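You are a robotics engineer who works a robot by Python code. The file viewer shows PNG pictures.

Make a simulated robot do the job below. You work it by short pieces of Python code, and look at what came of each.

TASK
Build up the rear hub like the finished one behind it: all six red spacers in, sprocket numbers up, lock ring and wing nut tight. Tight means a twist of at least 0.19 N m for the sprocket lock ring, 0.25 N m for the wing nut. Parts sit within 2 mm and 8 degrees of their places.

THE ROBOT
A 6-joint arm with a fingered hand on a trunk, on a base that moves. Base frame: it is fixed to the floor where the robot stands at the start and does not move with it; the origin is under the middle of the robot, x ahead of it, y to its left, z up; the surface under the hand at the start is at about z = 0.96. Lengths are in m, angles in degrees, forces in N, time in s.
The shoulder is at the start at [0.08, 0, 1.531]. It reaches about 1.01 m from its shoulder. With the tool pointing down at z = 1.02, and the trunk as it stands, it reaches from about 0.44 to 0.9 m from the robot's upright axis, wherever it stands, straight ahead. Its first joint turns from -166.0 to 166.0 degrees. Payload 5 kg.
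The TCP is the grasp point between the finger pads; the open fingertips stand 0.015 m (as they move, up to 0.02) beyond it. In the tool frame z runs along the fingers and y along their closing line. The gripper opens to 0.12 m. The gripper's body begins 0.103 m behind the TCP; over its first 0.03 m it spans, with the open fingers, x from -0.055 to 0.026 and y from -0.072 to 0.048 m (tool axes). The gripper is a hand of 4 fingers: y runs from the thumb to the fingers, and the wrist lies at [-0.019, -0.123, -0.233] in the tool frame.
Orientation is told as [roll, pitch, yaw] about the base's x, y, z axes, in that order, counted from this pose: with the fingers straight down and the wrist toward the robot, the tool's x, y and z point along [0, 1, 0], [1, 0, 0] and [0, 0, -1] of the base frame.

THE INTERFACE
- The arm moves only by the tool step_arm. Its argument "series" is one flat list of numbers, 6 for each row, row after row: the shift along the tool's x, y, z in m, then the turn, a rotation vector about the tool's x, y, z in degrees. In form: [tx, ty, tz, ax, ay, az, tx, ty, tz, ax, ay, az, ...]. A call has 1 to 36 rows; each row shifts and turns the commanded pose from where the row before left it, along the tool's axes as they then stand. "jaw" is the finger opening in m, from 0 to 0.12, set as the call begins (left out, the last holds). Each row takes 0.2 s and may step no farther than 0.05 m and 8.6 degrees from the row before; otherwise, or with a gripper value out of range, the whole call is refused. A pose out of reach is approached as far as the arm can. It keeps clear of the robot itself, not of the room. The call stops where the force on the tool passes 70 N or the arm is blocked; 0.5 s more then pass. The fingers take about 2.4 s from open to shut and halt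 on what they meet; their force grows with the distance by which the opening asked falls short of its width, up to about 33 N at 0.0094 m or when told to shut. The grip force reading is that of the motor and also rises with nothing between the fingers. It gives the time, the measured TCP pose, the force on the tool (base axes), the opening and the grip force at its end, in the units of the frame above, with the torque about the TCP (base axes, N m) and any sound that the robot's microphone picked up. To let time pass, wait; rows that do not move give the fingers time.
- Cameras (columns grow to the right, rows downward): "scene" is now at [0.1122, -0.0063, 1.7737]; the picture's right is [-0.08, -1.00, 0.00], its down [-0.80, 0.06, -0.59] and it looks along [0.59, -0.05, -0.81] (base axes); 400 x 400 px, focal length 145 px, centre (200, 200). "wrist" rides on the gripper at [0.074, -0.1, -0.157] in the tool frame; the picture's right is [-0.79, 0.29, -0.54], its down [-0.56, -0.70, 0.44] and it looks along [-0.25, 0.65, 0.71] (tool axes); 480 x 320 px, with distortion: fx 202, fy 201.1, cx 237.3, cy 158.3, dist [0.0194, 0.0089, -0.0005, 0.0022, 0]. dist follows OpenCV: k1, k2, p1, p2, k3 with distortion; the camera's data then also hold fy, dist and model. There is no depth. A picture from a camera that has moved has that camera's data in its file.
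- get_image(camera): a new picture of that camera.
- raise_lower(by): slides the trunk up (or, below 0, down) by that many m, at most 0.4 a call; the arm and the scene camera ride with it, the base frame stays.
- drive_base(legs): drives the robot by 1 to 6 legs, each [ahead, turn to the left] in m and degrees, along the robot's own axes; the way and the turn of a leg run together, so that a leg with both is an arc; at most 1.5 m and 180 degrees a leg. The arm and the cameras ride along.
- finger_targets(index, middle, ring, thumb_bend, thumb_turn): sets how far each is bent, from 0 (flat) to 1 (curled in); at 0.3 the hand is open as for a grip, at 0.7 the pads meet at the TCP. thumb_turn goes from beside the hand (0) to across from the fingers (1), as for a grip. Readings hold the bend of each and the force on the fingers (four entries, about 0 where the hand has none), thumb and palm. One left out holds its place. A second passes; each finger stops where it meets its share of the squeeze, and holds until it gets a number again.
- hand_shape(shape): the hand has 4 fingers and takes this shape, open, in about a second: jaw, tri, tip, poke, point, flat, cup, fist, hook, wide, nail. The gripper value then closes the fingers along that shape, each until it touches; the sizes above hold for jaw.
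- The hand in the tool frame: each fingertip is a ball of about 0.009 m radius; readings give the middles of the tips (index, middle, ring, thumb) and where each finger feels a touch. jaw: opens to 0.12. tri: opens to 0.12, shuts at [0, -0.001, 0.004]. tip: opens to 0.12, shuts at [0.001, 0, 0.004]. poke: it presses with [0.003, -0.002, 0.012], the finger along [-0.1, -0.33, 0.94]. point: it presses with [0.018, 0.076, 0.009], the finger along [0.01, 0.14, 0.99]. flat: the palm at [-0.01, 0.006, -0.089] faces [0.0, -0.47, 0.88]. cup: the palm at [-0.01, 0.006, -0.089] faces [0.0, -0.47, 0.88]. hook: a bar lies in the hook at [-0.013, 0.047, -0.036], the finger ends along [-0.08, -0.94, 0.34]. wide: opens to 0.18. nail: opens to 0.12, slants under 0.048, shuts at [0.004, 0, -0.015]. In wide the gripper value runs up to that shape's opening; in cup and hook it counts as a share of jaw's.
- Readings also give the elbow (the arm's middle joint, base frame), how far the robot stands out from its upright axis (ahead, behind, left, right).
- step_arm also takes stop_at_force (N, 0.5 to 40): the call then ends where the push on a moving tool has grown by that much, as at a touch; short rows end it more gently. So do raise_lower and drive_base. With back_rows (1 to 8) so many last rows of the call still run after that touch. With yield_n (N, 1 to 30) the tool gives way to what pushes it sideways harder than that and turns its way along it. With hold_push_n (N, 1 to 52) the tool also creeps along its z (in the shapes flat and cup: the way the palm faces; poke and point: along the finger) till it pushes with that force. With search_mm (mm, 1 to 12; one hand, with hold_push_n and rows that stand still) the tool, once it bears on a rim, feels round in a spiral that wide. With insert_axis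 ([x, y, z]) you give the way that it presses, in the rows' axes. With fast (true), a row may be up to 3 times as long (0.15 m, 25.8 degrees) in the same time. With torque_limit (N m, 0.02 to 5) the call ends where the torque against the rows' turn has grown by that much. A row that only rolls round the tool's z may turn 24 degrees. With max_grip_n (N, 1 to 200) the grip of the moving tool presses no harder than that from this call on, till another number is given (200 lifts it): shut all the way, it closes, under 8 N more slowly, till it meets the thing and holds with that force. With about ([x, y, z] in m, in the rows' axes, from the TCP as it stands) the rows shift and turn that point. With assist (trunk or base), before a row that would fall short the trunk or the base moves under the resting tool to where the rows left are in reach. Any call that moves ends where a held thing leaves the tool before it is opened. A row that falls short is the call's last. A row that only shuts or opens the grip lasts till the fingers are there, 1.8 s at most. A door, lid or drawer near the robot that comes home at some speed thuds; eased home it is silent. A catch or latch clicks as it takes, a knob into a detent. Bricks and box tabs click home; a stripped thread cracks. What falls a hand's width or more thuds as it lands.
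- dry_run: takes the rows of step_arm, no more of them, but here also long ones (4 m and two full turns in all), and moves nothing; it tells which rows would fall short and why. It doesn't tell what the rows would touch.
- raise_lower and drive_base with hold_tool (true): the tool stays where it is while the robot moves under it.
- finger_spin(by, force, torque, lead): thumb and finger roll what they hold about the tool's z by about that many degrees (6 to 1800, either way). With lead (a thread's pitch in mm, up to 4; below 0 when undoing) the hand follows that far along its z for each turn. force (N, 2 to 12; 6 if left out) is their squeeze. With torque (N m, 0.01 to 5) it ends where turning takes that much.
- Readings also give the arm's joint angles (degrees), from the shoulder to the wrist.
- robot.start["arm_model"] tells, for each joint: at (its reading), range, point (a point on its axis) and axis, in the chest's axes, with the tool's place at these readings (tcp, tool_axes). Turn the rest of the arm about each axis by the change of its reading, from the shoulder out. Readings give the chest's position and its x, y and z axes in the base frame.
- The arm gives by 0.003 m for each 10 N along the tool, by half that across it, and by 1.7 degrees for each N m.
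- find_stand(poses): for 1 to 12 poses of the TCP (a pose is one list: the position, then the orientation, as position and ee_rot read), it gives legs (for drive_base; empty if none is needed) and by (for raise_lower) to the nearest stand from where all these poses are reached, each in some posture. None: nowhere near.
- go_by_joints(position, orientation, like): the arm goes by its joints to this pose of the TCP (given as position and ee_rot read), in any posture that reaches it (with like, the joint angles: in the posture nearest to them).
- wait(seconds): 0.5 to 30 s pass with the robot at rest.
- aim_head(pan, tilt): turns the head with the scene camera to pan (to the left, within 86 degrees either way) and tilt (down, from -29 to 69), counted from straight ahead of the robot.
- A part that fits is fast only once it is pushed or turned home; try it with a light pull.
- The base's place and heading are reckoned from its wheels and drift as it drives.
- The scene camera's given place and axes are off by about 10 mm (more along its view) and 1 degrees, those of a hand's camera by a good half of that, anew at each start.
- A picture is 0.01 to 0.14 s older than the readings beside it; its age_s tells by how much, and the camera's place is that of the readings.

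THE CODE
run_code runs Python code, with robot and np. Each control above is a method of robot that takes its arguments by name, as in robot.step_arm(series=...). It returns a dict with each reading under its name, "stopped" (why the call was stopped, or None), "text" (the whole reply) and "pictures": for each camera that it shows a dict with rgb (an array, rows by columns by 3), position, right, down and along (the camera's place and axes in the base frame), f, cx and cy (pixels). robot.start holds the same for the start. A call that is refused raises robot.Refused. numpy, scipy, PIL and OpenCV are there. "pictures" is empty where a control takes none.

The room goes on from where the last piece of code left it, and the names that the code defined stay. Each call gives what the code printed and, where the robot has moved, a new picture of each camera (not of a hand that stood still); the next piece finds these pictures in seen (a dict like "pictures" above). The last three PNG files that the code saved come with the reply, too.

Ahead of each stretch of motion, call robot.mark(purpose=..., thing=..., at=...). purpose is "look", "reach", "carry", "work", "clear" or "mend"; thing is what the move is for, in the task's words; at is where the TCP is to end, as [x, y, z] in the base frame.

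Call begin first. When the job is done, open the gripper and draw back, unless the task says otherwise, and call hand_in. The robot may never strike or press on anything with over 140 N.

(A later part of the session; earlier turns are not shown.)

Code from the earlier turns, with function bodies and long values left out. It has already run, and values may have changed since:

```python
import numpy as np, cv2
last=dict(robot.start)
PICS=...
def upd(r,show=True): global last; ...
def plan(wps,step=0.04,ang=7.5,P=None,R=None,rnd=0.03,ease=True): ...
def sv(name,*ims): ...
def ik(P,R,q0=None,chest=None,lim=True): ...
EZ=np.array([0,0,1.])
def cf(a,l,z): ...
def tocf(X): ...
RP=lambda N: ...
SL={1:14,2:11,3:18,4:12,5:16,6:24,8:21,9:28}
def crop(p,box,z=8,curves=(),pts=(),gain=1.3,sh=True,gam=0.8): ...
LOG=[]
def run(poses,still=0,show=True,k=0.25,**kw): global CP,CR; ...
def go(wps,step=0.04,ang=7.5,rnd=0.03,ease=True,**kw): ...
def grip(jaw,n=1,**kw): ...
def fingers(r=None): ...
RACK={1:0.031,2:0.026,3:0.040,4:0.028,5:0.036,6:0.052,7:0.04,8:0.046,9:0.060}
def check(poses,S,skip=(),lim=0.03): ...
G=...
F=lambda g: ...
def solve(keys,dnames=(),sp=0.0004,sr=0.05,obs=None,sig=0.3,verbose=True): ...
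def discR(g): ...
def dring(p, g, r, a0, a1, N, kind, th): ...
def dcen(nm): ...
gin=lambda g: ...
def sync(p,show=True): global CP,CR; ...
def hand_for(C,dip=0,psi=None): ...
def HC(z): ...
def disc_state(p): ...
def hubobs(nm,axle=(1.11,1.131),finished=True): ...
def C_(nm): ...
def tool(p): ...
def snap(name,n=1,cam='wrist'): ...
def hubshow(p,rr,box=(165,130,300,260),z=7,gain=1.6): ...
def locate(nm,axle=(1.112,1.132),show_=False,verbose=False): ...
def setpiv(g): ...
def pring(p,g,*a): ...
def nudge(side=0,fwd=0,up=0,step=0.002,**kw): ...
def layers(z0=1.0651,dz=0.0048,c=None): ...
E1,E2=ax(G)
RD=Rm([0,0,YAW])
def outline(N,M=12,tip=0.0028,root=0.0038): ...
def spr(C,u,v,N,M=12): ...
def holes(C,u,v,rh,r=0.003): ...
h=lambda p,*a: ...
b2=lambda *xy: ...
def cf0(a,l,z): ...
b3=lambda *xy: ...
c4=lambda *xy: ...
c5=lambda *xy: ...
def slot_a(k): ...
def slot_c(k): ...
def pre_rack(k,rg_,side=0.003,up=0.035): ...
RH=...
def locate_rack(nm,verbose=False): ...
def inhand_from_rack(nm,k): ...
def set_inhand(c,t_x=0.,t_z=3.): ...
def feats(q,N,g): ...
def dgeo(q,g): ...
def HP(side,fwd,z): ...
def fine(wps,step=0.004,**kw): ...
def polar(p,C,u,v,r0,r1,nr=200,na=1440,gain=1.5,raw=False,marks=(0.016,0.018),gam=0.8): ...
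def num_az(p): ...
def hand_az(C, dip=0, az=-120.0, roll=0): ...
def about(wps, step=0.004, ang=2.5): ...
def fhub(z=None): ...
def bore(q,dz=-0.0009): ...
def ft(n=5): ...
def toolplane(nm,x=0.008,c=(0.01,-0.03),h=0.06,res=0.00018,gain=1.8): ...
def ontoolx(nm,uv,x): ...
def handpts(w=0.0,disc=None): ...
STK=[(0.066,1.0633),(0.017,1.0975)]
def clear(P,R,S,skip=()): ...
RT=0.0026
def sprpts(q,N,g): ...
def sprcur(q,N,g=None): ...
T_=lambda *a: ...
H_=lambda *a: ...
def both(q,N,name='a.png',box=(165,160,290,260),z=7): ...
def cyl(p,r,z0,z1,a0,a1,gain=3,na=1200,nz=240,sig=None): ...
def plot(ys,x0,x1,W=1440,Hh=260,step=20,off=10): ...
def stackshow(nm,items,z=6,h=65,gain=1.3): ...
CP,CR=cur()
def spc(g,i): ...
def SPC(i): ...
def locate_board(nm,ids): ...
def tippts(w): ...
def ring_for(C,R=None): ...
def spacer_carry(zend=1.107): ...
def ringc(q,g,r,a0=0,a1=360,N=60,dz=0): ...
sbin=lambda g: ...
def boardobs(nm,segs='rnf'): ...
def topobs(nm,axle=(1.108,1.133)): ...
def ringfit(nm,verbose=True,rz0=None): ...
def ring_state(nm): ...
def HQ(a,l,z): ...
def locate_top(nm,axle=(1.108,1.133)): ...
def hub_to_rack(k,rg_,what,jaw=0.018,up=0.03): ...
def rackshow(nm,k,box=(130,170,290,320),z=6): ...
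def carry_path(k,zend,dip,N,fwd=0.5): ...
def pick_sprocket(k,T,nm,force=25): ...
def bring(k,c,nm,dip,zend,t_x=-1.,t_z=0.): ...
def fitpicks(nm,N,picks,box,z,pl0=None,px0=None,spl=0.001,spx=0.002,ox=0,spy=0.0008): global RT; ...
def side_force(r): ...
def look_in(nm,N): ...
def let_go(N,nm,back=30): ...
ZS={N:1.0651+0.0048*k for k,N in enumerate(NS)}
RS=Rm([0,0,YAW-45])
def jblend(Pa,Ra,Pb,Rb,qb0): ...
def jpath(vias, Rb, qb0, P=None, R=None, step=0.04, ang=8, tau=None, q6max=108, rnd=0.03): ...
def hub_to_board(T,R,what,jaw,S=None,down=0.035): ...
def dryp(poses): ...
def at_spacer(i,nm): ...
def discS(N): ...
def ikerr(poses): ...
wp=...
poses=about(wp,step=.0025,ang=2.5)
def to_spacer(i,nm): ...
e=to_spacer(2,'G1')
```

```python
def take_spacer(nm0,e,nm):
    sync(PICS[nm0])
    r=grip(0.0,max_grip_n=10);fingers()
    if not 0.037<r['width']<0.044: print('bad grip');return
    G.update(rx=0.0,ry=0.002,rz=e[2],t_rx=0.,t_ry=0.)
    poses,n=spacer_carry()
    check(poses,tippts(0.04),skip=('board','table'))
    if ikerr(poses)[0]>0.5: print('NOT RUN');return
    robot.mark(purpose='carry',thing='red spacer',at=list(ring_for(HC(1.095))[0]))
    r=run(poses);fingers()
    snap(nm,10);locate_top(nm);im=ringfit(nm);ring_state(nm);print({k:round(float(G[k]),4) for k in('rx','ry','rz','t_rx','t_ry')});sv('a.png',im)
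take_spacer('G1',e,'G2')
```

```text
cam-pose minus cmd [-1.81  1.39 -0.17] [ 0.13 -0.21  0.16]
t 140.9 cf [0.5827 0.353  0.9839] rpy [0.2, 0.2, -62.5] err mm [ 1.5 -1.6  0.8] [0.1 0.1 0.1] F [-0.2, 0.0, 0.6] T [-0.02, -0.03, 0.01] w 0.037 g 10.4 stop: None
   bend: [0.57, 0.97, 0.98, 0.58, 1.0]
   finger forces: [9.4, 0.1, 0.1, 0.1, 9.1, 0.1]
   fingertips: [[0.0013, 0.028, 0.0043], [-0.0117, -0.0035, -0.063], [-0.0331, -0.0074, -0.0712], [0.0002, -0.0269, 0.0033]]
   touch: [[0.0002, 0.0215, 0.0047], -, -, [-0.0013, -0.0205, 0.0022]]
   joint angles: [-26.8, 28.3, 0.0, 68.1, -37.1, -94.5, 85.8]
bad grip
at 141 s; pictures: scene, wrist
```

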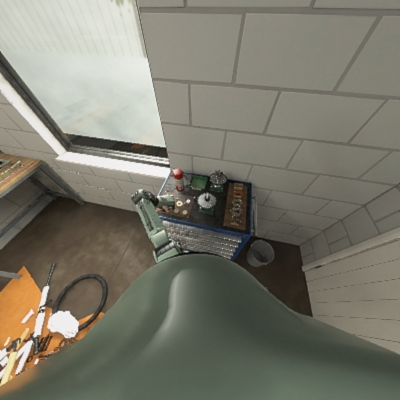

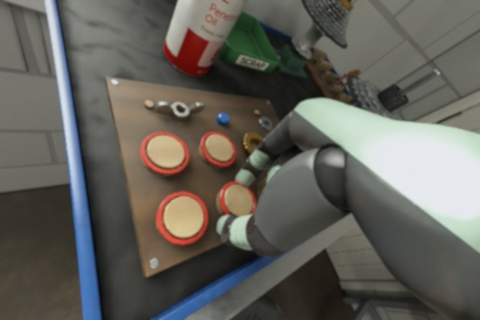

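```python
def carry_spacer(e,nm):
    G.update(rx=0.0,ry=0.002,rz=e[2],t_rx=0.,t_ry=0.)
    poses,n=spacer_carry()
    check(poses,tippts(0.04),skip=('board','table'))
    if ikerr(poses)[0]>0.5: print('NOT RUN');return
    robot.mark(purpose='carry',thing='red spacer',at=list(ring_for(HC(1.095))[0]))
    r=run(poses);fingers()
    snap(nm,10);locate_top(nm);im=ringfit(nm);ring_state(nm);print({k:round(float(G[k]),4) for k in('rx','ry','rz','t_rx','t_ry')});sv('a.png',im)
def take_spacer(nm0,e,nm):
    sync(PICS[nm0])
    r=grip(0.0,max_grip_n=10);fingers()
    if not 0.035<r['width']<0.044: print('bad grip');return
    carry_spacer(e,nm)
carry_spacer(e,'G2')
```

```text
rows 19 near: {'hub': (0.004, 18), 'stack': (0.004, 18)} ik err 0.0 q end [ 10.  17.   0. 109.  -5. -89.   6.] max dq [5. 2. 0. 6. 5. 3. 8.]
t 145.1 cf [0.6525 0.1027 1.1123] rpy [-0.1, 0.1, -18.1] err mm [ 3.3 -1.6  0.2] [-0.1  0.1 -0.3] F [-0.5, 0.2, -0.5] T [0.02, 0.01, -0.02] w 0.0348 g 9.9 stop: None
   bend: [0.57, 1.0, 1.0, 0.59, 1.0]
   finger forces: [8.8, 0.0, 0.0, 0.1, 8.7, 0.0]
   fingertips: [[-0.0001, 0.0285, 0.0054], [-0.011, -0.0029, -0.069], [-0.0339, -0.0047, -0.0777], [0.0013, -0.0274, 0.0038]]
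   touch: [[-0.0008, 0.0214, 0.0054], -, -, [-0.0022, -0.0203, 0.004]]
   joint angles: [10.5, 17.4, 0.0, 108.2, -4.5, -89.0, 6.2]
G2 pose corr [-0.65 -0.62  0.33] [ 0.   -0.05  0.08]
cost 14.5 rx=-0.0013(0.0003) ry=0.0023(0.0006) drz=0.0003(0.0007) t_rx=-0.3884(1.4620) t_ry=0.8163(0.9290)
[('G2', 0.0, 0.14), ('G2', 0.0, 0.22), ('G2', -0.45, 0.11), ('G2', 0.4, 0.2), ('G2', -0.69, 0.37), ('G2', 0.61, 0.23)]
ring off axis (along,lateral) mm [ 2.72 -2.81] z 1.108
{'rx': -0.0013, 'ry': 0.0023, 'rz': 0.0053, 't_rx': -0.3884, 't_ry': 0.8163}
at 145 s; pictures: scene, wrist, a.png
```

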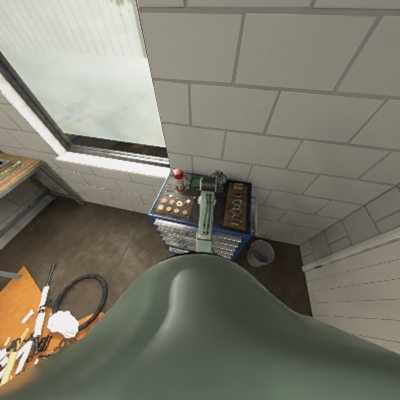

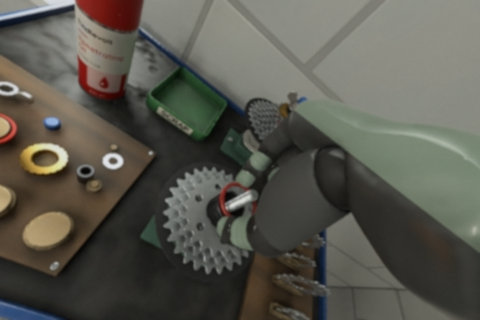

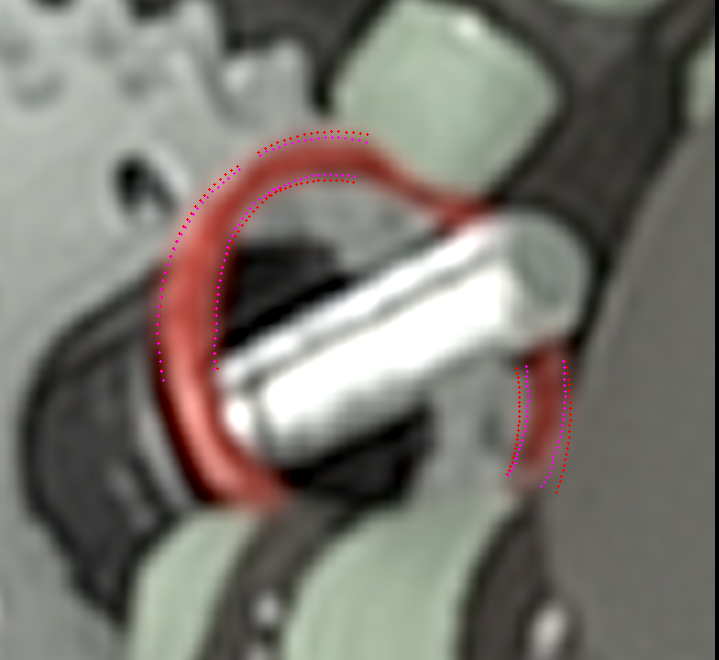

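```python
def lower_spacer(nm0,nm,z=1.0952):
    G['ry']-=0.0003
    sync(PICS[nm0])
    r=go([ring_for(HQ(-0.3,0.2,1.102)),ring_for(HQ(-0.3,0.2,z))],step=.004,rnd=.001,stop_at_force=2.5);fingers()
    snap(nm,10);locate_top(nm);im=ringfit(nm);e=ring_state(nm);print({k:round(float(G[k]),4) for k in('rx','ry','rz','t_rx','t_ry')});sv('a.png',im)
    return r,e
r,e=lower_spacer('G2','G3')
```

```text
cam-pose minus cmd [ 1.04 -1.79  1.17] [ 0.06  0.1  -0.18]
t 146.5 cf [0.6495 0.1042 1.1002] rpy [0.1, 0.0, -17.6] err mm [ 0.6 -0.8 -0.3] [ 0.1 -0.   0.2] F [0.7, -0.7, 1.9] T [0.04, -0.03, -0.03] w 0.0346 g 10.4 stop: None
   bend: [0.57, 1.0, 1.0, 0.59, 1.0]
   finger forces: [9.0, 1.7, 0.0, 0.1, 8.7, 0.0]
   fingertips: [[0.0, 0.0284, 0.0047], [-0.011, -0.0029, -0.069], [-0.0339, -0.0047, -0.0777], [-0.0012, -0.0281, 0.004]]
   touch: [[-0.0009, 0.0213, 0.0054], [-0.0057, 0.0039, -0.0379], -, [-0.0021, -0.0198, 0.004]]
   joint angles: [10.3, 16.1, 0.0, 107.7, -4.3, -87.0, 6.1]
G3 pose corr [-0.29 -0.66 -0.62] [-0.05  0.05  0.08]
cost 16.0 rx=-0.0016(0.0003) ry=0.0028(0.0006) drz=0.0002(0.0007) t_rx=-0.1178(1.4592) t_ry=0.3484(0.9907)
[('G3', -0.1, 0.08), ('G3', 0.05, 0.17), ('G3', -0.5, 0.26), ('G3', 0.35, 0.2), ('G3', -0.75, 0.3), ('G3', 0.75, 0.29)]
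ring off axis (along,lateral) mm [ 0.09 -0.89] z 1.0955
{'rx': -0.0016, 'ry': 0.0028, 'rz': 0.0056, 't_rx': -0.1178, 't_ry': 0.3484}
at 147 s; pictures: scene, wrist, a.png
```

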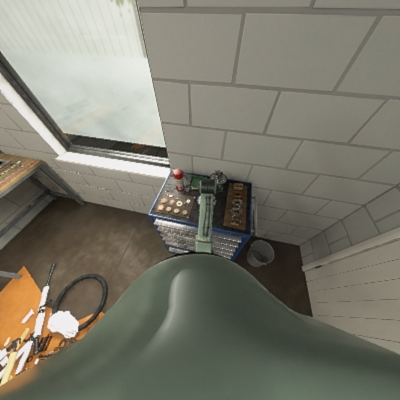

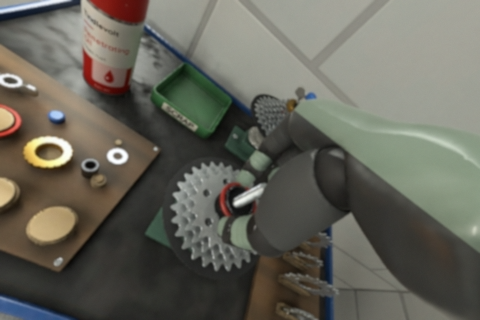

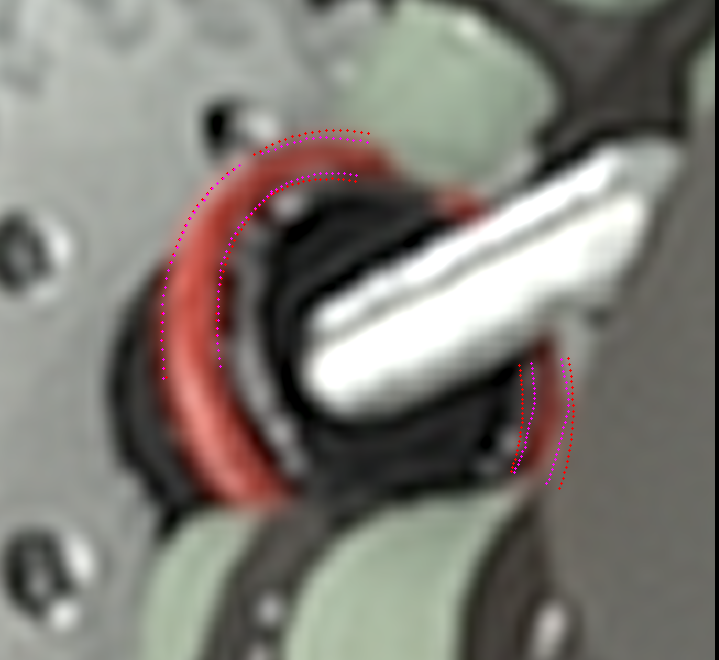

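```python
def drop_spacer(nm0,nm,ztop):
    sync(PICS[nm0])
    robot.mark(purpose='clear',thing='red spacer',at=list(np.r_[CP[:2],1.158]))
    r=upd(robot.finger_targets(index=0.52,thumb_bend=0.51))
    snap(nm,8);locate_top(nm)
    sv('a.png',stackshow(nm,[(0.0215,ztop)],z=8,h=48))
drop_spacer('G3','G4',ZS[21]+0.003)
# reach study for the small sprockets
for az in(-80,-120,-160):
    print(az)
    for z in(1.16,1.111,1.097):
        row=[]
        for dip in(6,13,18,24,30):
            P,R=hand_az(HP(0,.5,z),dip,az);q,e=ik(P,R,q0=[31,20,0,98,39,-110,132],lim=False);row.append((dip,round(float(q[5]),1),round(q[6])))
        print(z,row)
```

```text
cam-pose minus cmd [-0.84 -0.42  0.65] [-0.03  0.    0.2 ]
t 147.6 P [0.6501, -0.0995, 1.1] rpy [0.1, 0.1, -17.6] F [0.3, -0.2, 1.1] T [0.03, -0.02, 0.02] w 0.0594 g 0.8 stop: None
G4 pose corr [-0.41 -0.83 -0.52] [-0.04  0.04  0.07]
-80
1.16 [(6, -123.1, 91), (13, -125.2, 93), (18, -126.7, 94), (24, -128.5, 95), (30, -130.2, 95)]
1.111 [(6, -117.6, 86), (13, -119.6, 88), (18, -121.0, 90), (24, -122.7, 91), (30, -124.3, 92)]
1.097 [(6, -115.8, 84), (13, -117.9, 87), (18, -119.3, 89), (24, -120.9, 90), (30, -122.5, 91)]
-120
1.16 [(6, -109.0, 132), (13, -114.5, 135), (18, -118.4, 136), (24, -122.9, 138), (30, -127.2, 138)]
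1.111 [(6, -103.6, 126), (13, -108.6, 130), (18, -112.3, 132), (24, -116.6, 134), (30, -120.8, 135)]
1.097 [(6, -102.0, 125), (13, -106.9, 128), (18, -110.5, 131), (24, -114.7, 133), (30, -118.9, 134)]
-160
1.16 [(6, -89.0, 173), (13, -99.7, 176), (18, -106.8, 177), (24, -114.5, 179), (30, -121.2, 180)]
1.111 [(6, -80.6, 170), (13, -91.4, 173), (18, -98.6, 175), (24, -106.5, 177), (30, -113.6, 178)]
1.097 [(6, -78.3, 170), (13, -89.0, 173), (18, -96.2, 175), (24, -104.2, 176), (30, -111.4, 178)]
at 148 s; pictures: scene, wrist, a.png
```

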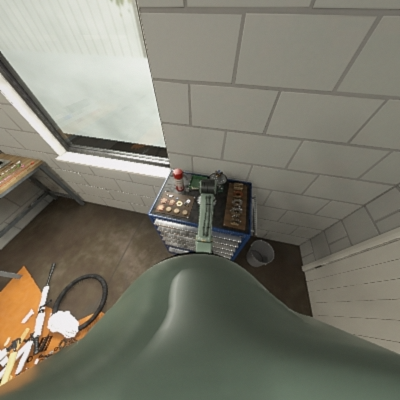

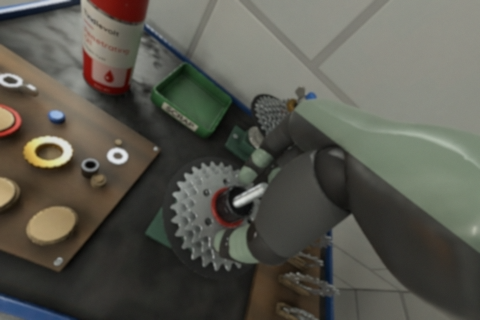

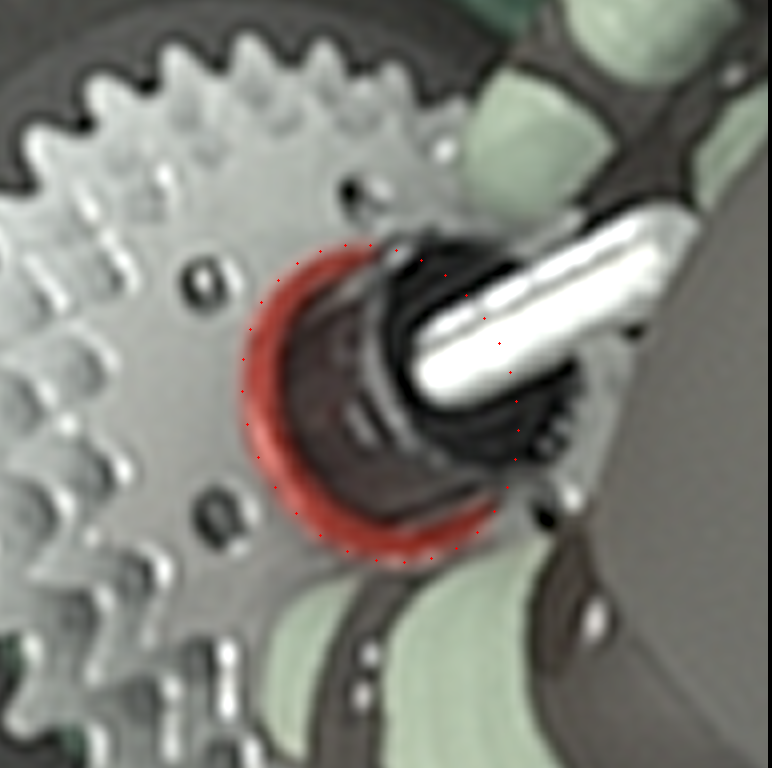

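```python
STK[:]=[(0.066,1.0633),(0.0595,1.0651),(0.0515,1.0699),(0.0455,1.0747),(0.0215,1.0777),(0.017,1.0975)]
G0=dict(G);S0=list(STK)
order=[28,24,21,18,16,14,12,11]
for N,pl in((18,.029),(18,.031),(16,.026),(16,.028),(14,.023),(14,.025),(12,.0215),(11,.021)):
    i=order.index(N)
    STK[:]=[(0.066,1.0633)]+[(RP(n)+.0028,ZS[n]) for n in order[:i]]+([(0.0215,ZS[order[i-1]]+.003)] if N!=11 else [])
    G.update(px=-0.001,pl=pl,py=0.003,t_x=5.,t_z=-10.,t_y=2.);setpiv(G)
    print(N,pl,'RP',round(RP(N),4),[(z,d,round(clear(*hand_az(HP(.2,-1.2,z),d),tippts(0))['stack']*1000,1)) for z,d in((1.099,13),(1.099,18),(1.099,23),(1.0955,9),(1.0955,13),(1.094,8),(1.094,12),(1.092,10))])
G.update(G0);STK[:]=S0
print(tippts(0).round(4))
```

```text
18 0.029 RP 0.0366 [(1.099, 13, np.float64(7.9)), (1.099, 18, np.float64(12.2)), (1.099, 23, np.float64(16.5)), (1.0955, 9, np.float64(1.5)), (1.0955, 13, np.float64(4.8)), (1.094, 8, np.float64(-0.7)), (1.094, 12, np.float64(2.7)), (1.092, 10, np.float64(-0.9))]
18 0.031 RP 0.0366 [(1.099, 13, np.float64(9.2)), (1.099, 18, np.float64(13.4)), (1.099, 23, np.float64(17.5)), (1.0955, 9, np.float64(2.4)), (1.0955, 13, np.float64(5.8)), (1.094, 8, np.float64(0.1)), (1.094, 12, np.float64(3.5)), (1.092, 10, np.float64(-0.1))]
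16 0.026 RP 0.0325 [(1.099, 13, np.float64(3.8)), (1.099, 18, np.float64(7.4)), (1.099, 23, np.float64(11.1)), (1.0955, 9, np.float64(-2.4)), (1.0955, 13, np.float64(0.5)), (1.094, 8, np.float64(-4.3)), (1.094, 12, np.float64(-1.5)), (1.092, 10, np.float64(-4.4))]
16 0.028 RP 0.0325 [(1.099, 13, np.float64(4.9)), (1.099, 18, np.float64(8.6)), (1.099, 23, np.float64(12.4)), (1.0955, 9, np.float64(-0.9)), (1.0955, 13, np.float64(1.9)), (1.094, 8, np.float64(-2.7)), (1.094, 12, np.float64(-0.1)), (1.092, 10, np.float64(-2.7))]
14 0.023 RP 0.0285 [(1.099, 13, np.float64(-0.6)), (1.099, 18, np.float64(2.6)), (1.099, 23, np.float64(5.8)), (1.0955, 9, np.float64(-5.6)), (1.0955, 13, np.float64(-3.1)), (1.094, 8, np.float64(-7.6)), (1.094, 12, np.float64(-5.2)), (1.092, 10, np.float64(-8.0))]
14 0.025 RP 0.0285 [(1.099, 13, np.float64(1.0)), (1.099, 18, np.float64(4.1)), (1.099, 23, np.float64(7.3)), (1.0955, 9, np.float64(-4.4)), (1.0955, 13, np.float64(-2.0)), (1.094, 8, np.float64(-6.0)), (1.094, 12, np.float64(-3.8)), (1.092, 10, np.float64(-6.4))]
12 0.0215 RP 0.0245 [(1.099, 13, np.float64(-3.3)), (1.099, 18, np.float64(-0.8)), (1.099, 23, np.float64(1.0)), (1.0955, 9, np.float64(-8.8)), (1.0955, 13, np.float64(-6.7)), (1.094, 8, np.float64(-10.1)), (1.094, 12, np.float64(-8.7)), (1.092, 10, np.float64(-9.9))]
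11 0.021 RP 0.0225 [(1.099, 13, np.float64(-6.4)), (1.099, 18, np.float64(-4.2)), (1.099, 23, np.float64(-2.0)), (1.0955, 9, np.float64(-10.6)), (1.0955, 13, np.float64(-9.9)), (1.094, 8, np.float64(-11.5)), (1.094, 12, np.float64(-10.4)), (1.092, 10, np.float64(-12.8))]
[[ 0.      0.008   0.004   0.0095]
 [ 0.      0.011   0.0005  0.0095]
 [ 0.      0.014  -0.003   0.0095]
 [ 0.      0.017  -0.0065  0.0095]
 [ 0.      0.02   -0.01    0.0105]
 [ 0.      0.0245 -0.0155  0.0105]
 [ 0.      0.029  -0.021   0.0105]
 [ 0.      0.0335 -0.0265  0.0105]
 [ 0.      0.038  -0.032   0.0115]
 [ 0.      0.0385 -0.0427  0.0115]
 [ 0.      0.039  -0.0535  0.0115]
 [ 0.      0.0395 -0.0642  0.0115]
 [ 0.      0.04   -0.075   0.0125]
 [ 0.      0.0385 -0.0812  0.0125]
 [ 0.      0.037  -0.0875  0.0125]
 [ 0.      0.0355 -0.0938  0.0125]
 [ 0.     -0.009   0.003   0.011 ]
 [ 0.     -0.017  -0.014   0.012 ]
 [ 0.     -0.024  -0.033   0.013 ]
 [ 0.     -0.032  -0.052   0.016 ]
 [ 0.     -0.048  -0.09    0.022 ]
 [-0.015  -0.01   -0.125   0.045 ]
 [-0.018  -0.06   -0.16    0.045 ]
 [-0.019  -0.123  -0.233   0.055 ]
 [ 0.074  -0.1    -0.157   0.03  ]
 [-0.012  -0.005  -0.057   0.0095]
 [-0.012   0.012  -0.046   0.0095]
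 [-0.012   0.036  -0.052   0.0095]
 [-0.012   0.038  -0.08    0.0095]
 [-0.034  -0.005  -0.057   0.0095]
 [-0.034   0.012  -0.046   0.0095]
 [-0.034   0.036  -0.052   0.0095]
 [-0.034   0.038  -0.08    0.0095]]
at 148 s; pictures: none, as the robot has not moved
```

```python
def carry_path(k,zend,dip,N,fwd=0.5):
    rr=RP(N)+0.003
    tops=[0.9689+2*v-0.003 for kk,v in RACK.items() if kk!=k]
    zc=max(max(tops+[1.0])+0.02+rr+G['dz'],CP[2]+0.06)
    a,l,_=tocf(CP)
    poses=plan([(CP+EZ*0.026,RD)],0.013,P=CP,R=CR,ease=False)
    P1,R1=hand_az(HP(0,fwd,1.160),6)
    mid=(cf(a,l,0)*.6+P1*[1,1,0]*.4)+EZ*max(zc+0.01,P1[2]+0.012)
    poses+=jpath([cf(a,l,zc),mid,P1],R1,[31,20,0,98,39,-110,132],P=poses[-1][0],R=RD,tau=[0.06,0.55,1],q6max=111,rnd=0.025)
    n=len(poses)
    poses+=plan([hand_az(HP(0,fwd,1.135),min(dip,10)),hand_az(HP(0,fwd,zend),dip)],0.02,8.0,P=P1,R=R1,rnd=0.002)
    return poses,n
def bring(k,c,nm,dip,zend,t_x=5.,t_z=-10.,go_=True):
    N=SL[k];set_inhand(c,t_x,t_z);G['t_y']=2.;G['py']=0.003;G['px']-=0.001;setpiv(G);RACK.pop(k,None)
    poses,n=carry_path(k,zend,dip,N)
    check(poses[2:n],discS(N),lim=0.03);check(poses[n:],tippts(0),lim=0.01)
    e,mq=ikerr(poses);print('max q6',mq)
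    if e>0.5 or mq>114 or not go_: print('NOT RUN');return
    robot.mark(purpose='carry',thing='%d tooth sprocket'%N,at=list(hand_az(HP(0,0,1.096),12)[0]))
    r=run(poses);fingers()
    snap(nm,12);locate(nm,axle=(zend+0.006,1.133));disc_state(PICS[nm]);print('number at',num_az(PICS[nm]))
    q=C_(nm);sv('a.png',crop(q,(170,160,280,255),10,sprcur(q,N),gain=1.2))
sync(PICS['G4'])
T=hub_to_rack(3,0.030,'18 tooth sprocket')
snap('G5',8);locate_rack('G5');sv('a.png',rackshow('G5',3));print(RACK)
P,R=tool(PICS['G5']);print((R.T@(slot_c(3)-P)*1000).round(1))
```

```text
cam-pose minus cmd [-0.2  -0.15 -0.12] [ 0.05  0.02 -0.01]
t 148.7 cf [0.6491 0.1065 1.1566] rpy [0.0, 0.0, -17.6] err mm [ 1.9  2.2 -1.4] [-0. -0. -0.] F [0.1, -0.5, -0.1] T [0.0, -0.02, -0.05] w 0.0601 g 0.0 stop: None
rows 8 near: {'hub': (0.02, 0), 's3': (0.015, 7)} ik err 0.0 q end [ 35.  17.   0. 101.  10. -82. -15.] max dq [5. 1. 0. 4. 3. 5. 3.]
t 150.8 cf [ 0.6512 -0.0964  1.0694] rpy [-0.3, -0.1, -18.0] err mm [ 1.2  0.2 -0.1] [-0.3 -0.  -0.2] F [0.0, -0.1, 0.1] T [-0.03, 0.01, 0.0] w 0.0173 g 0.1 stop: None
   bend: [0.63, 0.93, 0.95, 0.64, 1.0]
   finger forces: [0.1, 0.0, 0.0, 0.1, 0.1, 0.0]
   fingertips: [[0.0022, 0.0185, 0.0047], [-0.0114, -0.004, -0.0558], [-0.0326, -0.0077, -0.0649], [-0.0005, -0.0199, 0.0046]]
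   joint angles: [34.8, 16.6, 0.0, 101.2, 10.0, -82.0, -15.1]
G5 pose corr [-0.48 -0.8  -0.41] [-0.03  0.04 -0.03]
{1: 0.031, 2: 0.026, 3: 0.04, 4: 0.028, 5: 0.036, 7: 0.04}
[-0.6  0.4 63.6]
at 151 s; pictures: scene, wrist, a.png
```

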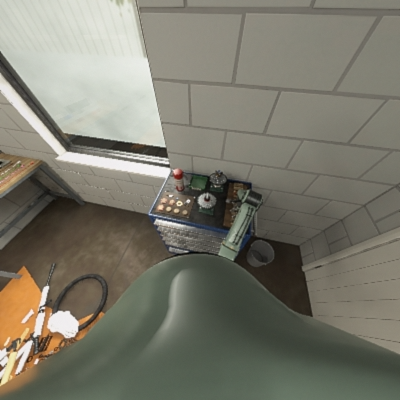

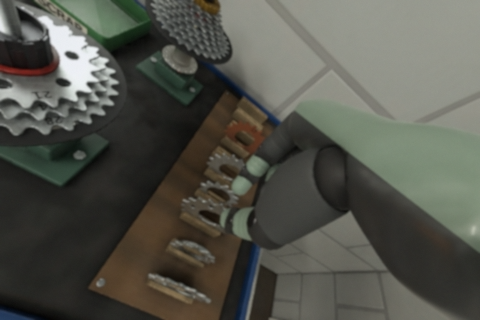

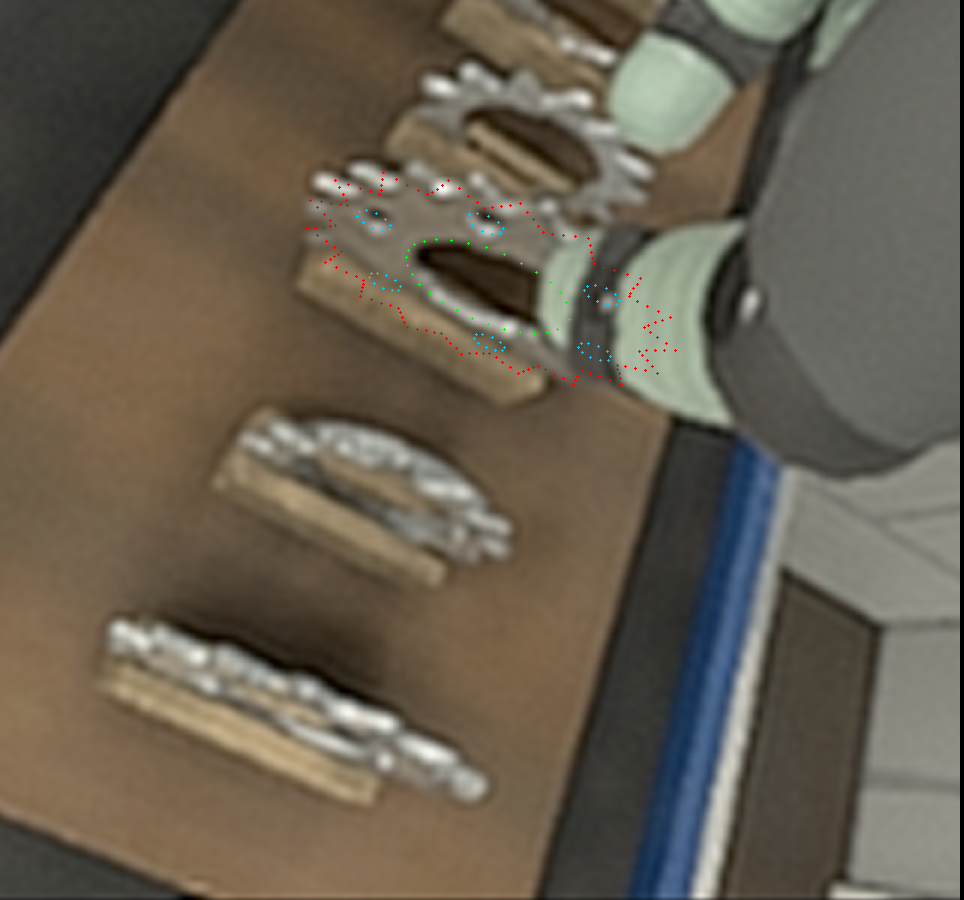

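```python
sync(PICS['G5'])
c=pick_sprocket(3,T-E1*0.001,'G6');sv('b.png',rackshow('G6',3,box=(150,140,310,290)))
if c is not None and last['gripper_force']>20 and abs(c[2]-0.034)<0.003:
    sync(PICS['G6'])
    bring(3,c,'G7',14,1.111)
```

```text
cam-pose minus cmd [-0.29  0.92 -0.37] [-0.2   0.16 -0.15]
t 152.4 cf [ 0.6503 -0.0963  1.0402] rpy [0.3, -0.4, -18.0] err mm [1.3 0.3 0.7] [ 0.2 -0.5 -0.2] F [-0.5, 0.3, -0.5] T [0.03, -0.03, -0.02] w 0.0173 g 0.0 stop: None
t 153.5 cf [ 0.6506 -0.0964  1.0404] rpy [0.3, -0.4, -18.0] err mm [1.3 0.  0.7] [ 0.1 -0.4 -0.1] F [0.5, 0.1, 1.1] T [0.01, -0.02, -0.01] w 0.0001 g 24.8 stop: None
   bend: [0.68, 0.94, 0.96, 0.7, 1.0]
   finger forces: [10.2, 0.1, 0.0, 0.0, 9.8, 0.0]
   fingertips: [[0.0031, 0.006, 0.0061], [-0.0111, -0.0031, -0.0577], [-0.0325, -0.0082, -0.0657], [-0.0001, -0.0087, 0.0035]]
   touch: [[0.0027, 0.0009, 0.0036], -, -, [0.0, -0.0022, 0.0033]]
   joint angles: [35.2, 15.1, 0.0, 98.0, 10.9, -77.2, -16.1]
G6 pose corr [-0.67 -0.83 -1.28] [ 0.01  0.11 -0.04]
disc centre in tool mm [-0.32  1.17 34.18]  by reading [-0.8  -0.66 34.93]
cam-pose minus cmd [-0.59  0.15 -0.  ] [ 0.19 -0.22 -0.21]
rows 22 near: {'table': (0.025, 0), 'hub': (0.017, 17), 's2': (0.026, 0)} ik err 0.0 q end [  33.   18.    0.  105.   45. -109.  133.] max dq [1. 3. 0. 3. 2. 6. 8.]
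rows 4 near: {'hub': (0.008, 3)} ik err 0.0 q end [  30.   18.    0.  101.   37. -109.  131.] max dq [1. 0. 0. 1. 3. 0. 1.]
max q6 109.26745781367457
t 159.6 cf [0.6352 0.0754 1.1216] rpy [-27.2, 68.6, -167.6] err mm [-0.5  0.1 -0.7] [ 0.  -0.   0.7] F [0.2, 0.3, -0.6] T [0.06, 0.01, 0.01] w 0.0001 g 24.9 stop: None
   bend: [0.69, 1.0, 1.0, 0.71, 1.0]
   finger forces: [23.9, 0.0, 0.0, 0.0, 23.7, 0.0]
   fingertips: [[0.0031, 0.006, 0.0061], [-0.0116, -0.0022, -0.0694], [-0.0334, -0.0053, -0.0775], [-0.0001, -0.0079, 0.003]]
   touch: [[0.0015, 0.001, 0.0042], -, -, [0.0008, -0.0013, 0.0038]]
   joint angles: [30.4, 18.2, 0.0, 101.0, 37.0, -109.2, 130.4]
G7 pose corr [ 1.12 -1.66 -0.83] [-0.09 -0.13 -0.01]
disc centre off axis (side,fwd) mm [-1.61  1.64] z 1.1102 normal [ -0.3 -13.7]
number at -119.46013119114552
at 160 s; pictures: scene, wrist, b.png, a.png
```

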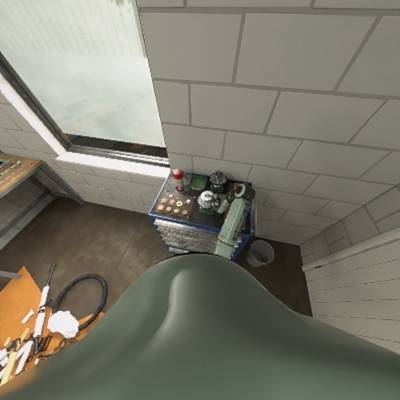

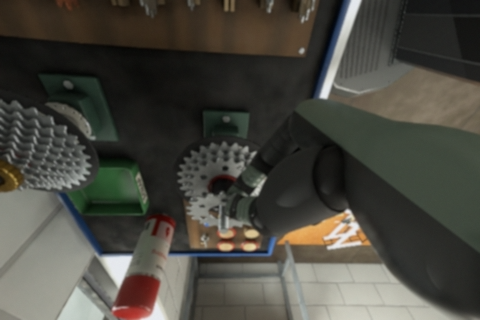

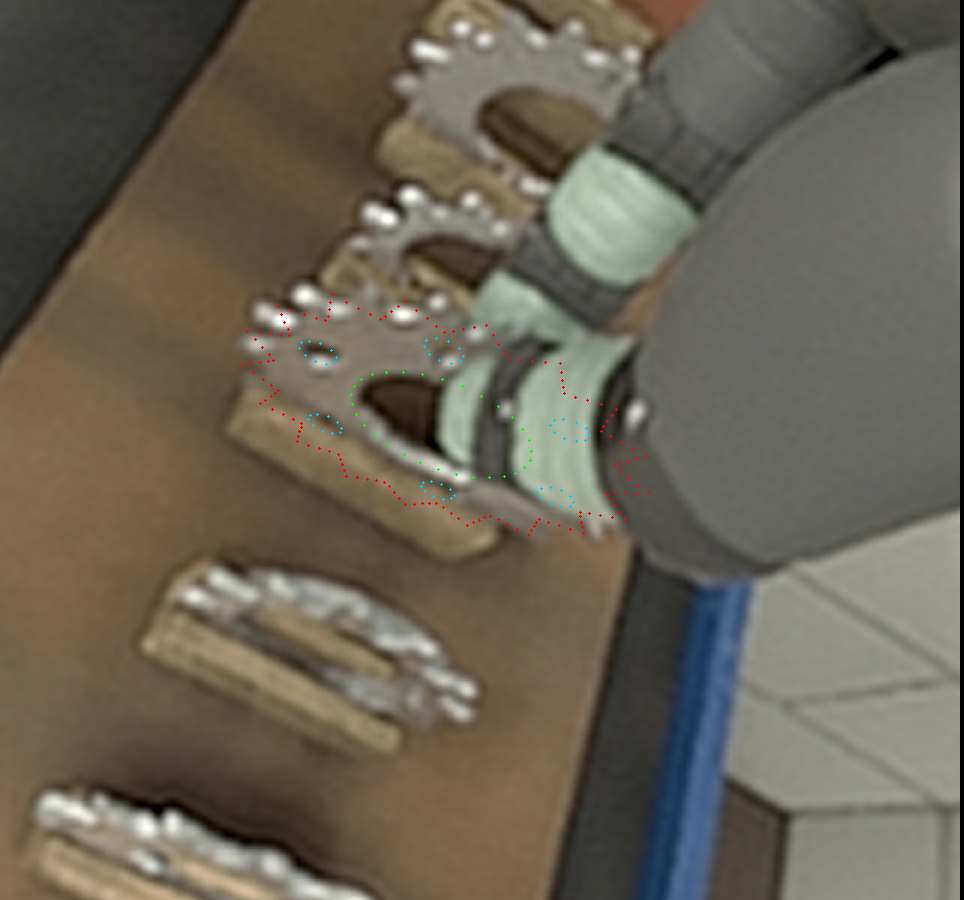

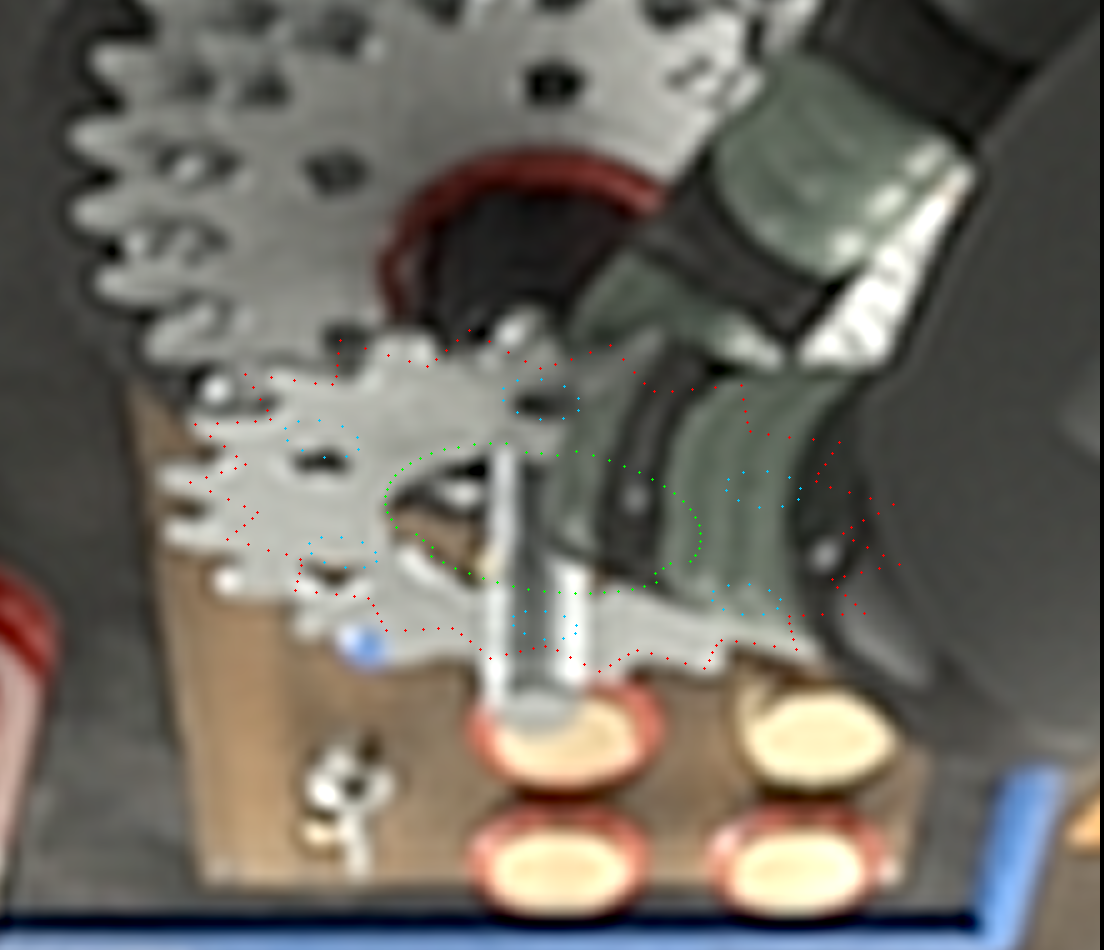

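```python
fitpicks('G7',18,H_(538,403,322,461,330,577)+T_(163,476,166,532,220,582,300,630,400,662,398,338),(170,160),10,pl0=0.0312+0.0007,spl=0.0008)
q=C_('G7');sv('a.png',crop(q,(170,160,280,255),10,sprcur(q,18),gain=1.2));sv('b.png',crop(q,(180,180,260,235),14,[],gain=1.0))
disc_state(PICS['G7']);print(num_az(PICS['G7']))
```

```text
{'px': -0.0014, 'pl': 0.031, 'py': 0.0037, 't_x': 9.6895, 't_z': -13.6418, 't_y': 3.0345} tip 3.07 cost 27.5 res [ 0.1  0.3 -0.9  1.3  1.6  1.8  2.4 -2.   1.8 -1.4 -0.1 -0.2 -1.2 -0.2 -1.8  0.1 -4.4  1.9 -1.1 -0.   1.5  0.5  0.5]
disc centre off axis (side,fwd) mm [-1.73  1.75] z 1.112 normal [ 3.5 -9.2]
-118.54495534273045
at 160 s; pictures: a.png, b.png
```

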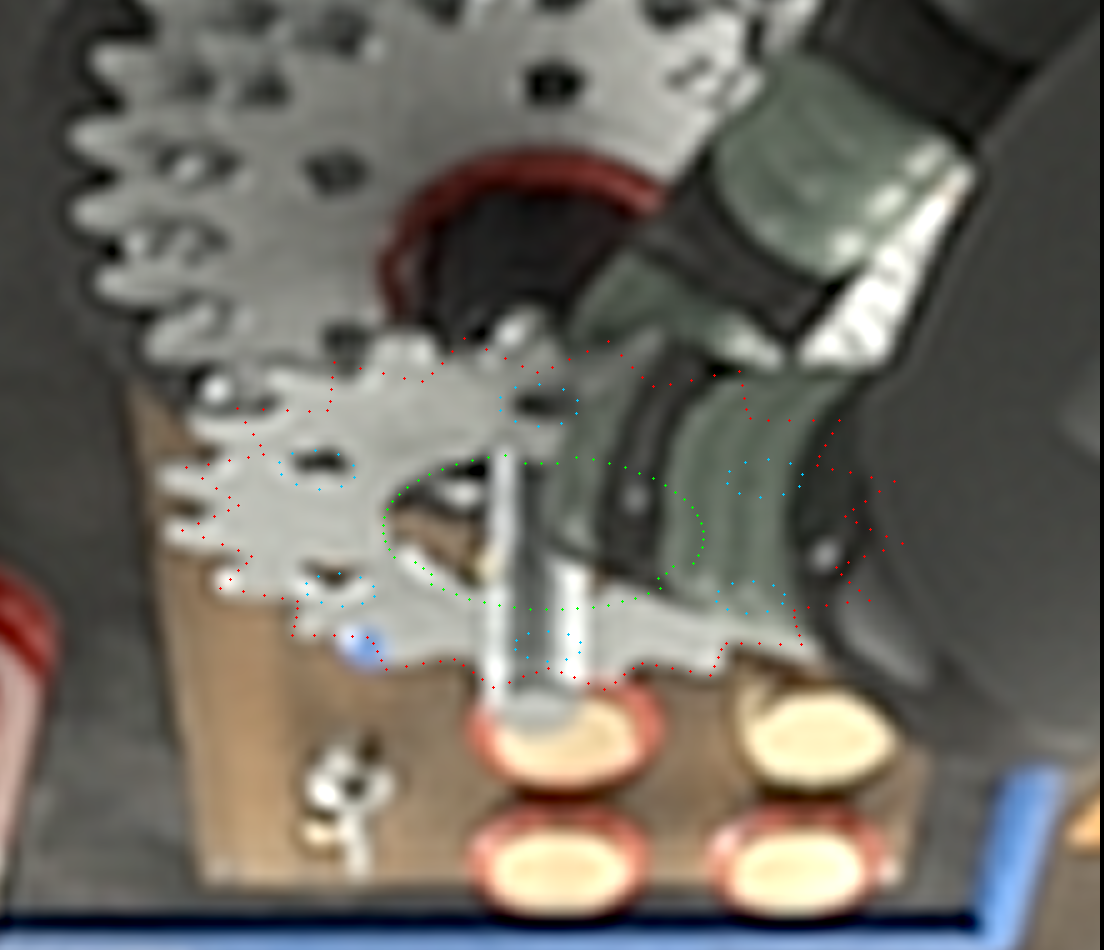

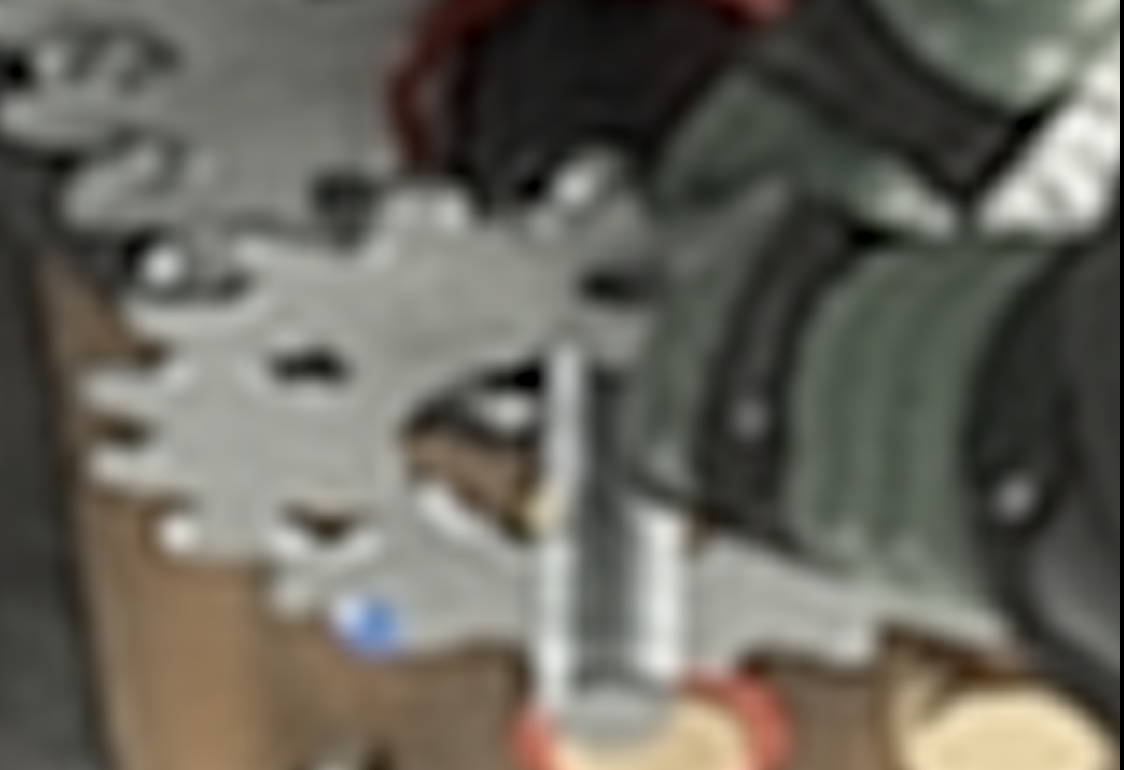

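```python
PH={}
def sprpts(q,N,g):
    c,u,v,n=dgeo(q,g);w=np.cross(-n,u)
    f=lambda r,A:c+r*(np.cos(A)[:,None]*u+np.sin(A)[:,None]*w)
    return c,n,f(RH.get(N,0.02),np.radians(np.arange(30,360,60)))-n*0.0008,f(RP(N)+RT,np.radians(-90+(np.arange(N)+.5+PH.get(N,0))*360/N))
pk=H_(538,403,322,461,330,577)+T_(163,476,166,532,220,582,300,630,398,338,272,368,197,420,525,318,715,670)
for ph in(0,0.125,0.25,0.375,0.5,0.625,0.75,0.875):
    PH[18]=ph;G.update(px=-0.001,pl=0.0315,py=0.0035,t_x=6.,t_z=-12.,t_y=2.);print(ph,end=' ')
    fitpicks('G7',18,pk,(170,160),10,pl0=0.0312+0.0007,spl=0.0008)
```

```text
0 {'px': -0.0018, 'pl': 0.0309, 'py': 0.0037, 't_x': 10.0991, 't_z': -11.4862, 't_y': -0.824} tip 2.95 cost 44.1 res [ 2.7 -0.1  1.2 -1.   0.7  0.8  2.3  2.7  2.  -2.8 -1.  -1.9 -2.4 -1.4 -3.1 -0.  -1.7  1.5  0.1  2.1 -2.7  0.5 -2.4  1.9 -1.2 -0.4  1.5 -0.1  0.3]
0.125 {'px': 0.0005, 'pl': 0.0319, 'py': 0.0028, 't_x': 8.1731, 't_z': -12.8759, 't_y': 6.3468} tip 2.87 cost 23.5 res [-3.7  0.6 -3.4  1.5 -0.1  1.6 -0.5 -1.   0.8 -0.3  0.1  0.5  0.1 -0.   0.3 -0.4  1.  -0.7 -0.2 -1.3  1.9  1.9  0.8 -1.3  0.   0.8  0.4  1.1  0.1]
0.25 {'px': 0.0004, 'pl': 0.0319, 'py': 0.0028, 't_x': 8.1509, 't_z': -12.9298, 't_y': 3.9846} tip 2.98 cost 19.2 res [-3.   0.7 -3.   0.9 -0.9  1.1 -0.4 -0.9  0.8 -0.2  0.3  0.6  0.3  0.   0.3 -0.5  1.  -0.7 -0.2 -1.2  2.   1.8  1.1 -1.3  0.   0.7  0.4  0.7  0.4]
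0.375 {'px': 0.0003, 'pl': 0.0319, 'py': 0.0028, 't_x': 8.2171, 't_z': -12.9537, 't_y': 1.5648} tip 3.02 cost 15.8 res [-2.   0.8 -2.7  0.3 -1.6  0.5 -0.4 -0.7  0.9 -0.   0.4  0.8  0.4  0.2  0.3 -0.4  0.9 -0.6 -0.2 -1.1  2.   1.9  1.2 -1.3  0.   0.7  0.4  0.3  0.4]
0.5 {'px': 0.0003, 'pl': 0.032, 'py': 0.0028, 't_x': 8.3538, 't_z': -12.8346, 't_y': -0.7748} tip 2.97 cost 13.8 res [-0.7  1.  -2.3 -0.4 -2.2  0.  -0.4 -0.5  0.9  0.3  0.4  1.   0.4  0.6  0.1 -0.3  0.8 -0.5 -0.3 -1.   1.9  1.9  1.2 -1.1  0.1  0.6  0.3 -0.1  0.3]
0.625 {'px': 0.0005, 'pl': 0.0322, 'py': 0.0027, 't_x': 8.5562, 't_z': -12.4127, 't_y': -2.8363} tip 2.74 cost 14.7 res [ 0.6  1.2 -2.2 -1.1 -2.8 -0.5 -0.5 -0.4  0.9  0.5  0.5  1.2  0.5  0.9 -0.6 -0.2  0.4 -0.4 -0.5 -0.9  1.3  1.9  1.  -0.7  0.3  0.7  0.2 -0.5 -0.1]
0.75 {'px': 0.0005, 'pl': 0.0322, 'py': 0.0027, 't_x': 8.7024, 't_z': -12.2745, 't_y': -5.144} tip 2.65 cost 18.3 res [ 1.9  1.3 -1.7 -1.6 -3.2 -1.1 -0.5 -0.2  0.9  0.6  0.5  1.3  0.5  1.  -0.9 -0.2  0.2 -0.3 -0.6 -0.8  1.1  1.9  1.  -0.6  0.4  0.8  0.3 -0.9 -0.3]
0.875 {'px': -0.0016, 'pl': 0.0309, 'py': 0.0037, 't_x': 9.9041, 't_z': -12.0929, 't_y': 0.1622} tip 3.0 cost 41.8 res [ 2.3 -0.2  0.7 -0.6  1.   1.   2.1  2.4  1.9 -3.  -1.5 -2.3 -2.8 -1.8 -2.7 -0.1 -1.2  1.3  0.3  1.8 -2.1  0.6 -2.9  1.6 -1.2 -0.3  1.5  0.   0.4]
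at 160 s; pictures: none, as the robot has not moved
```

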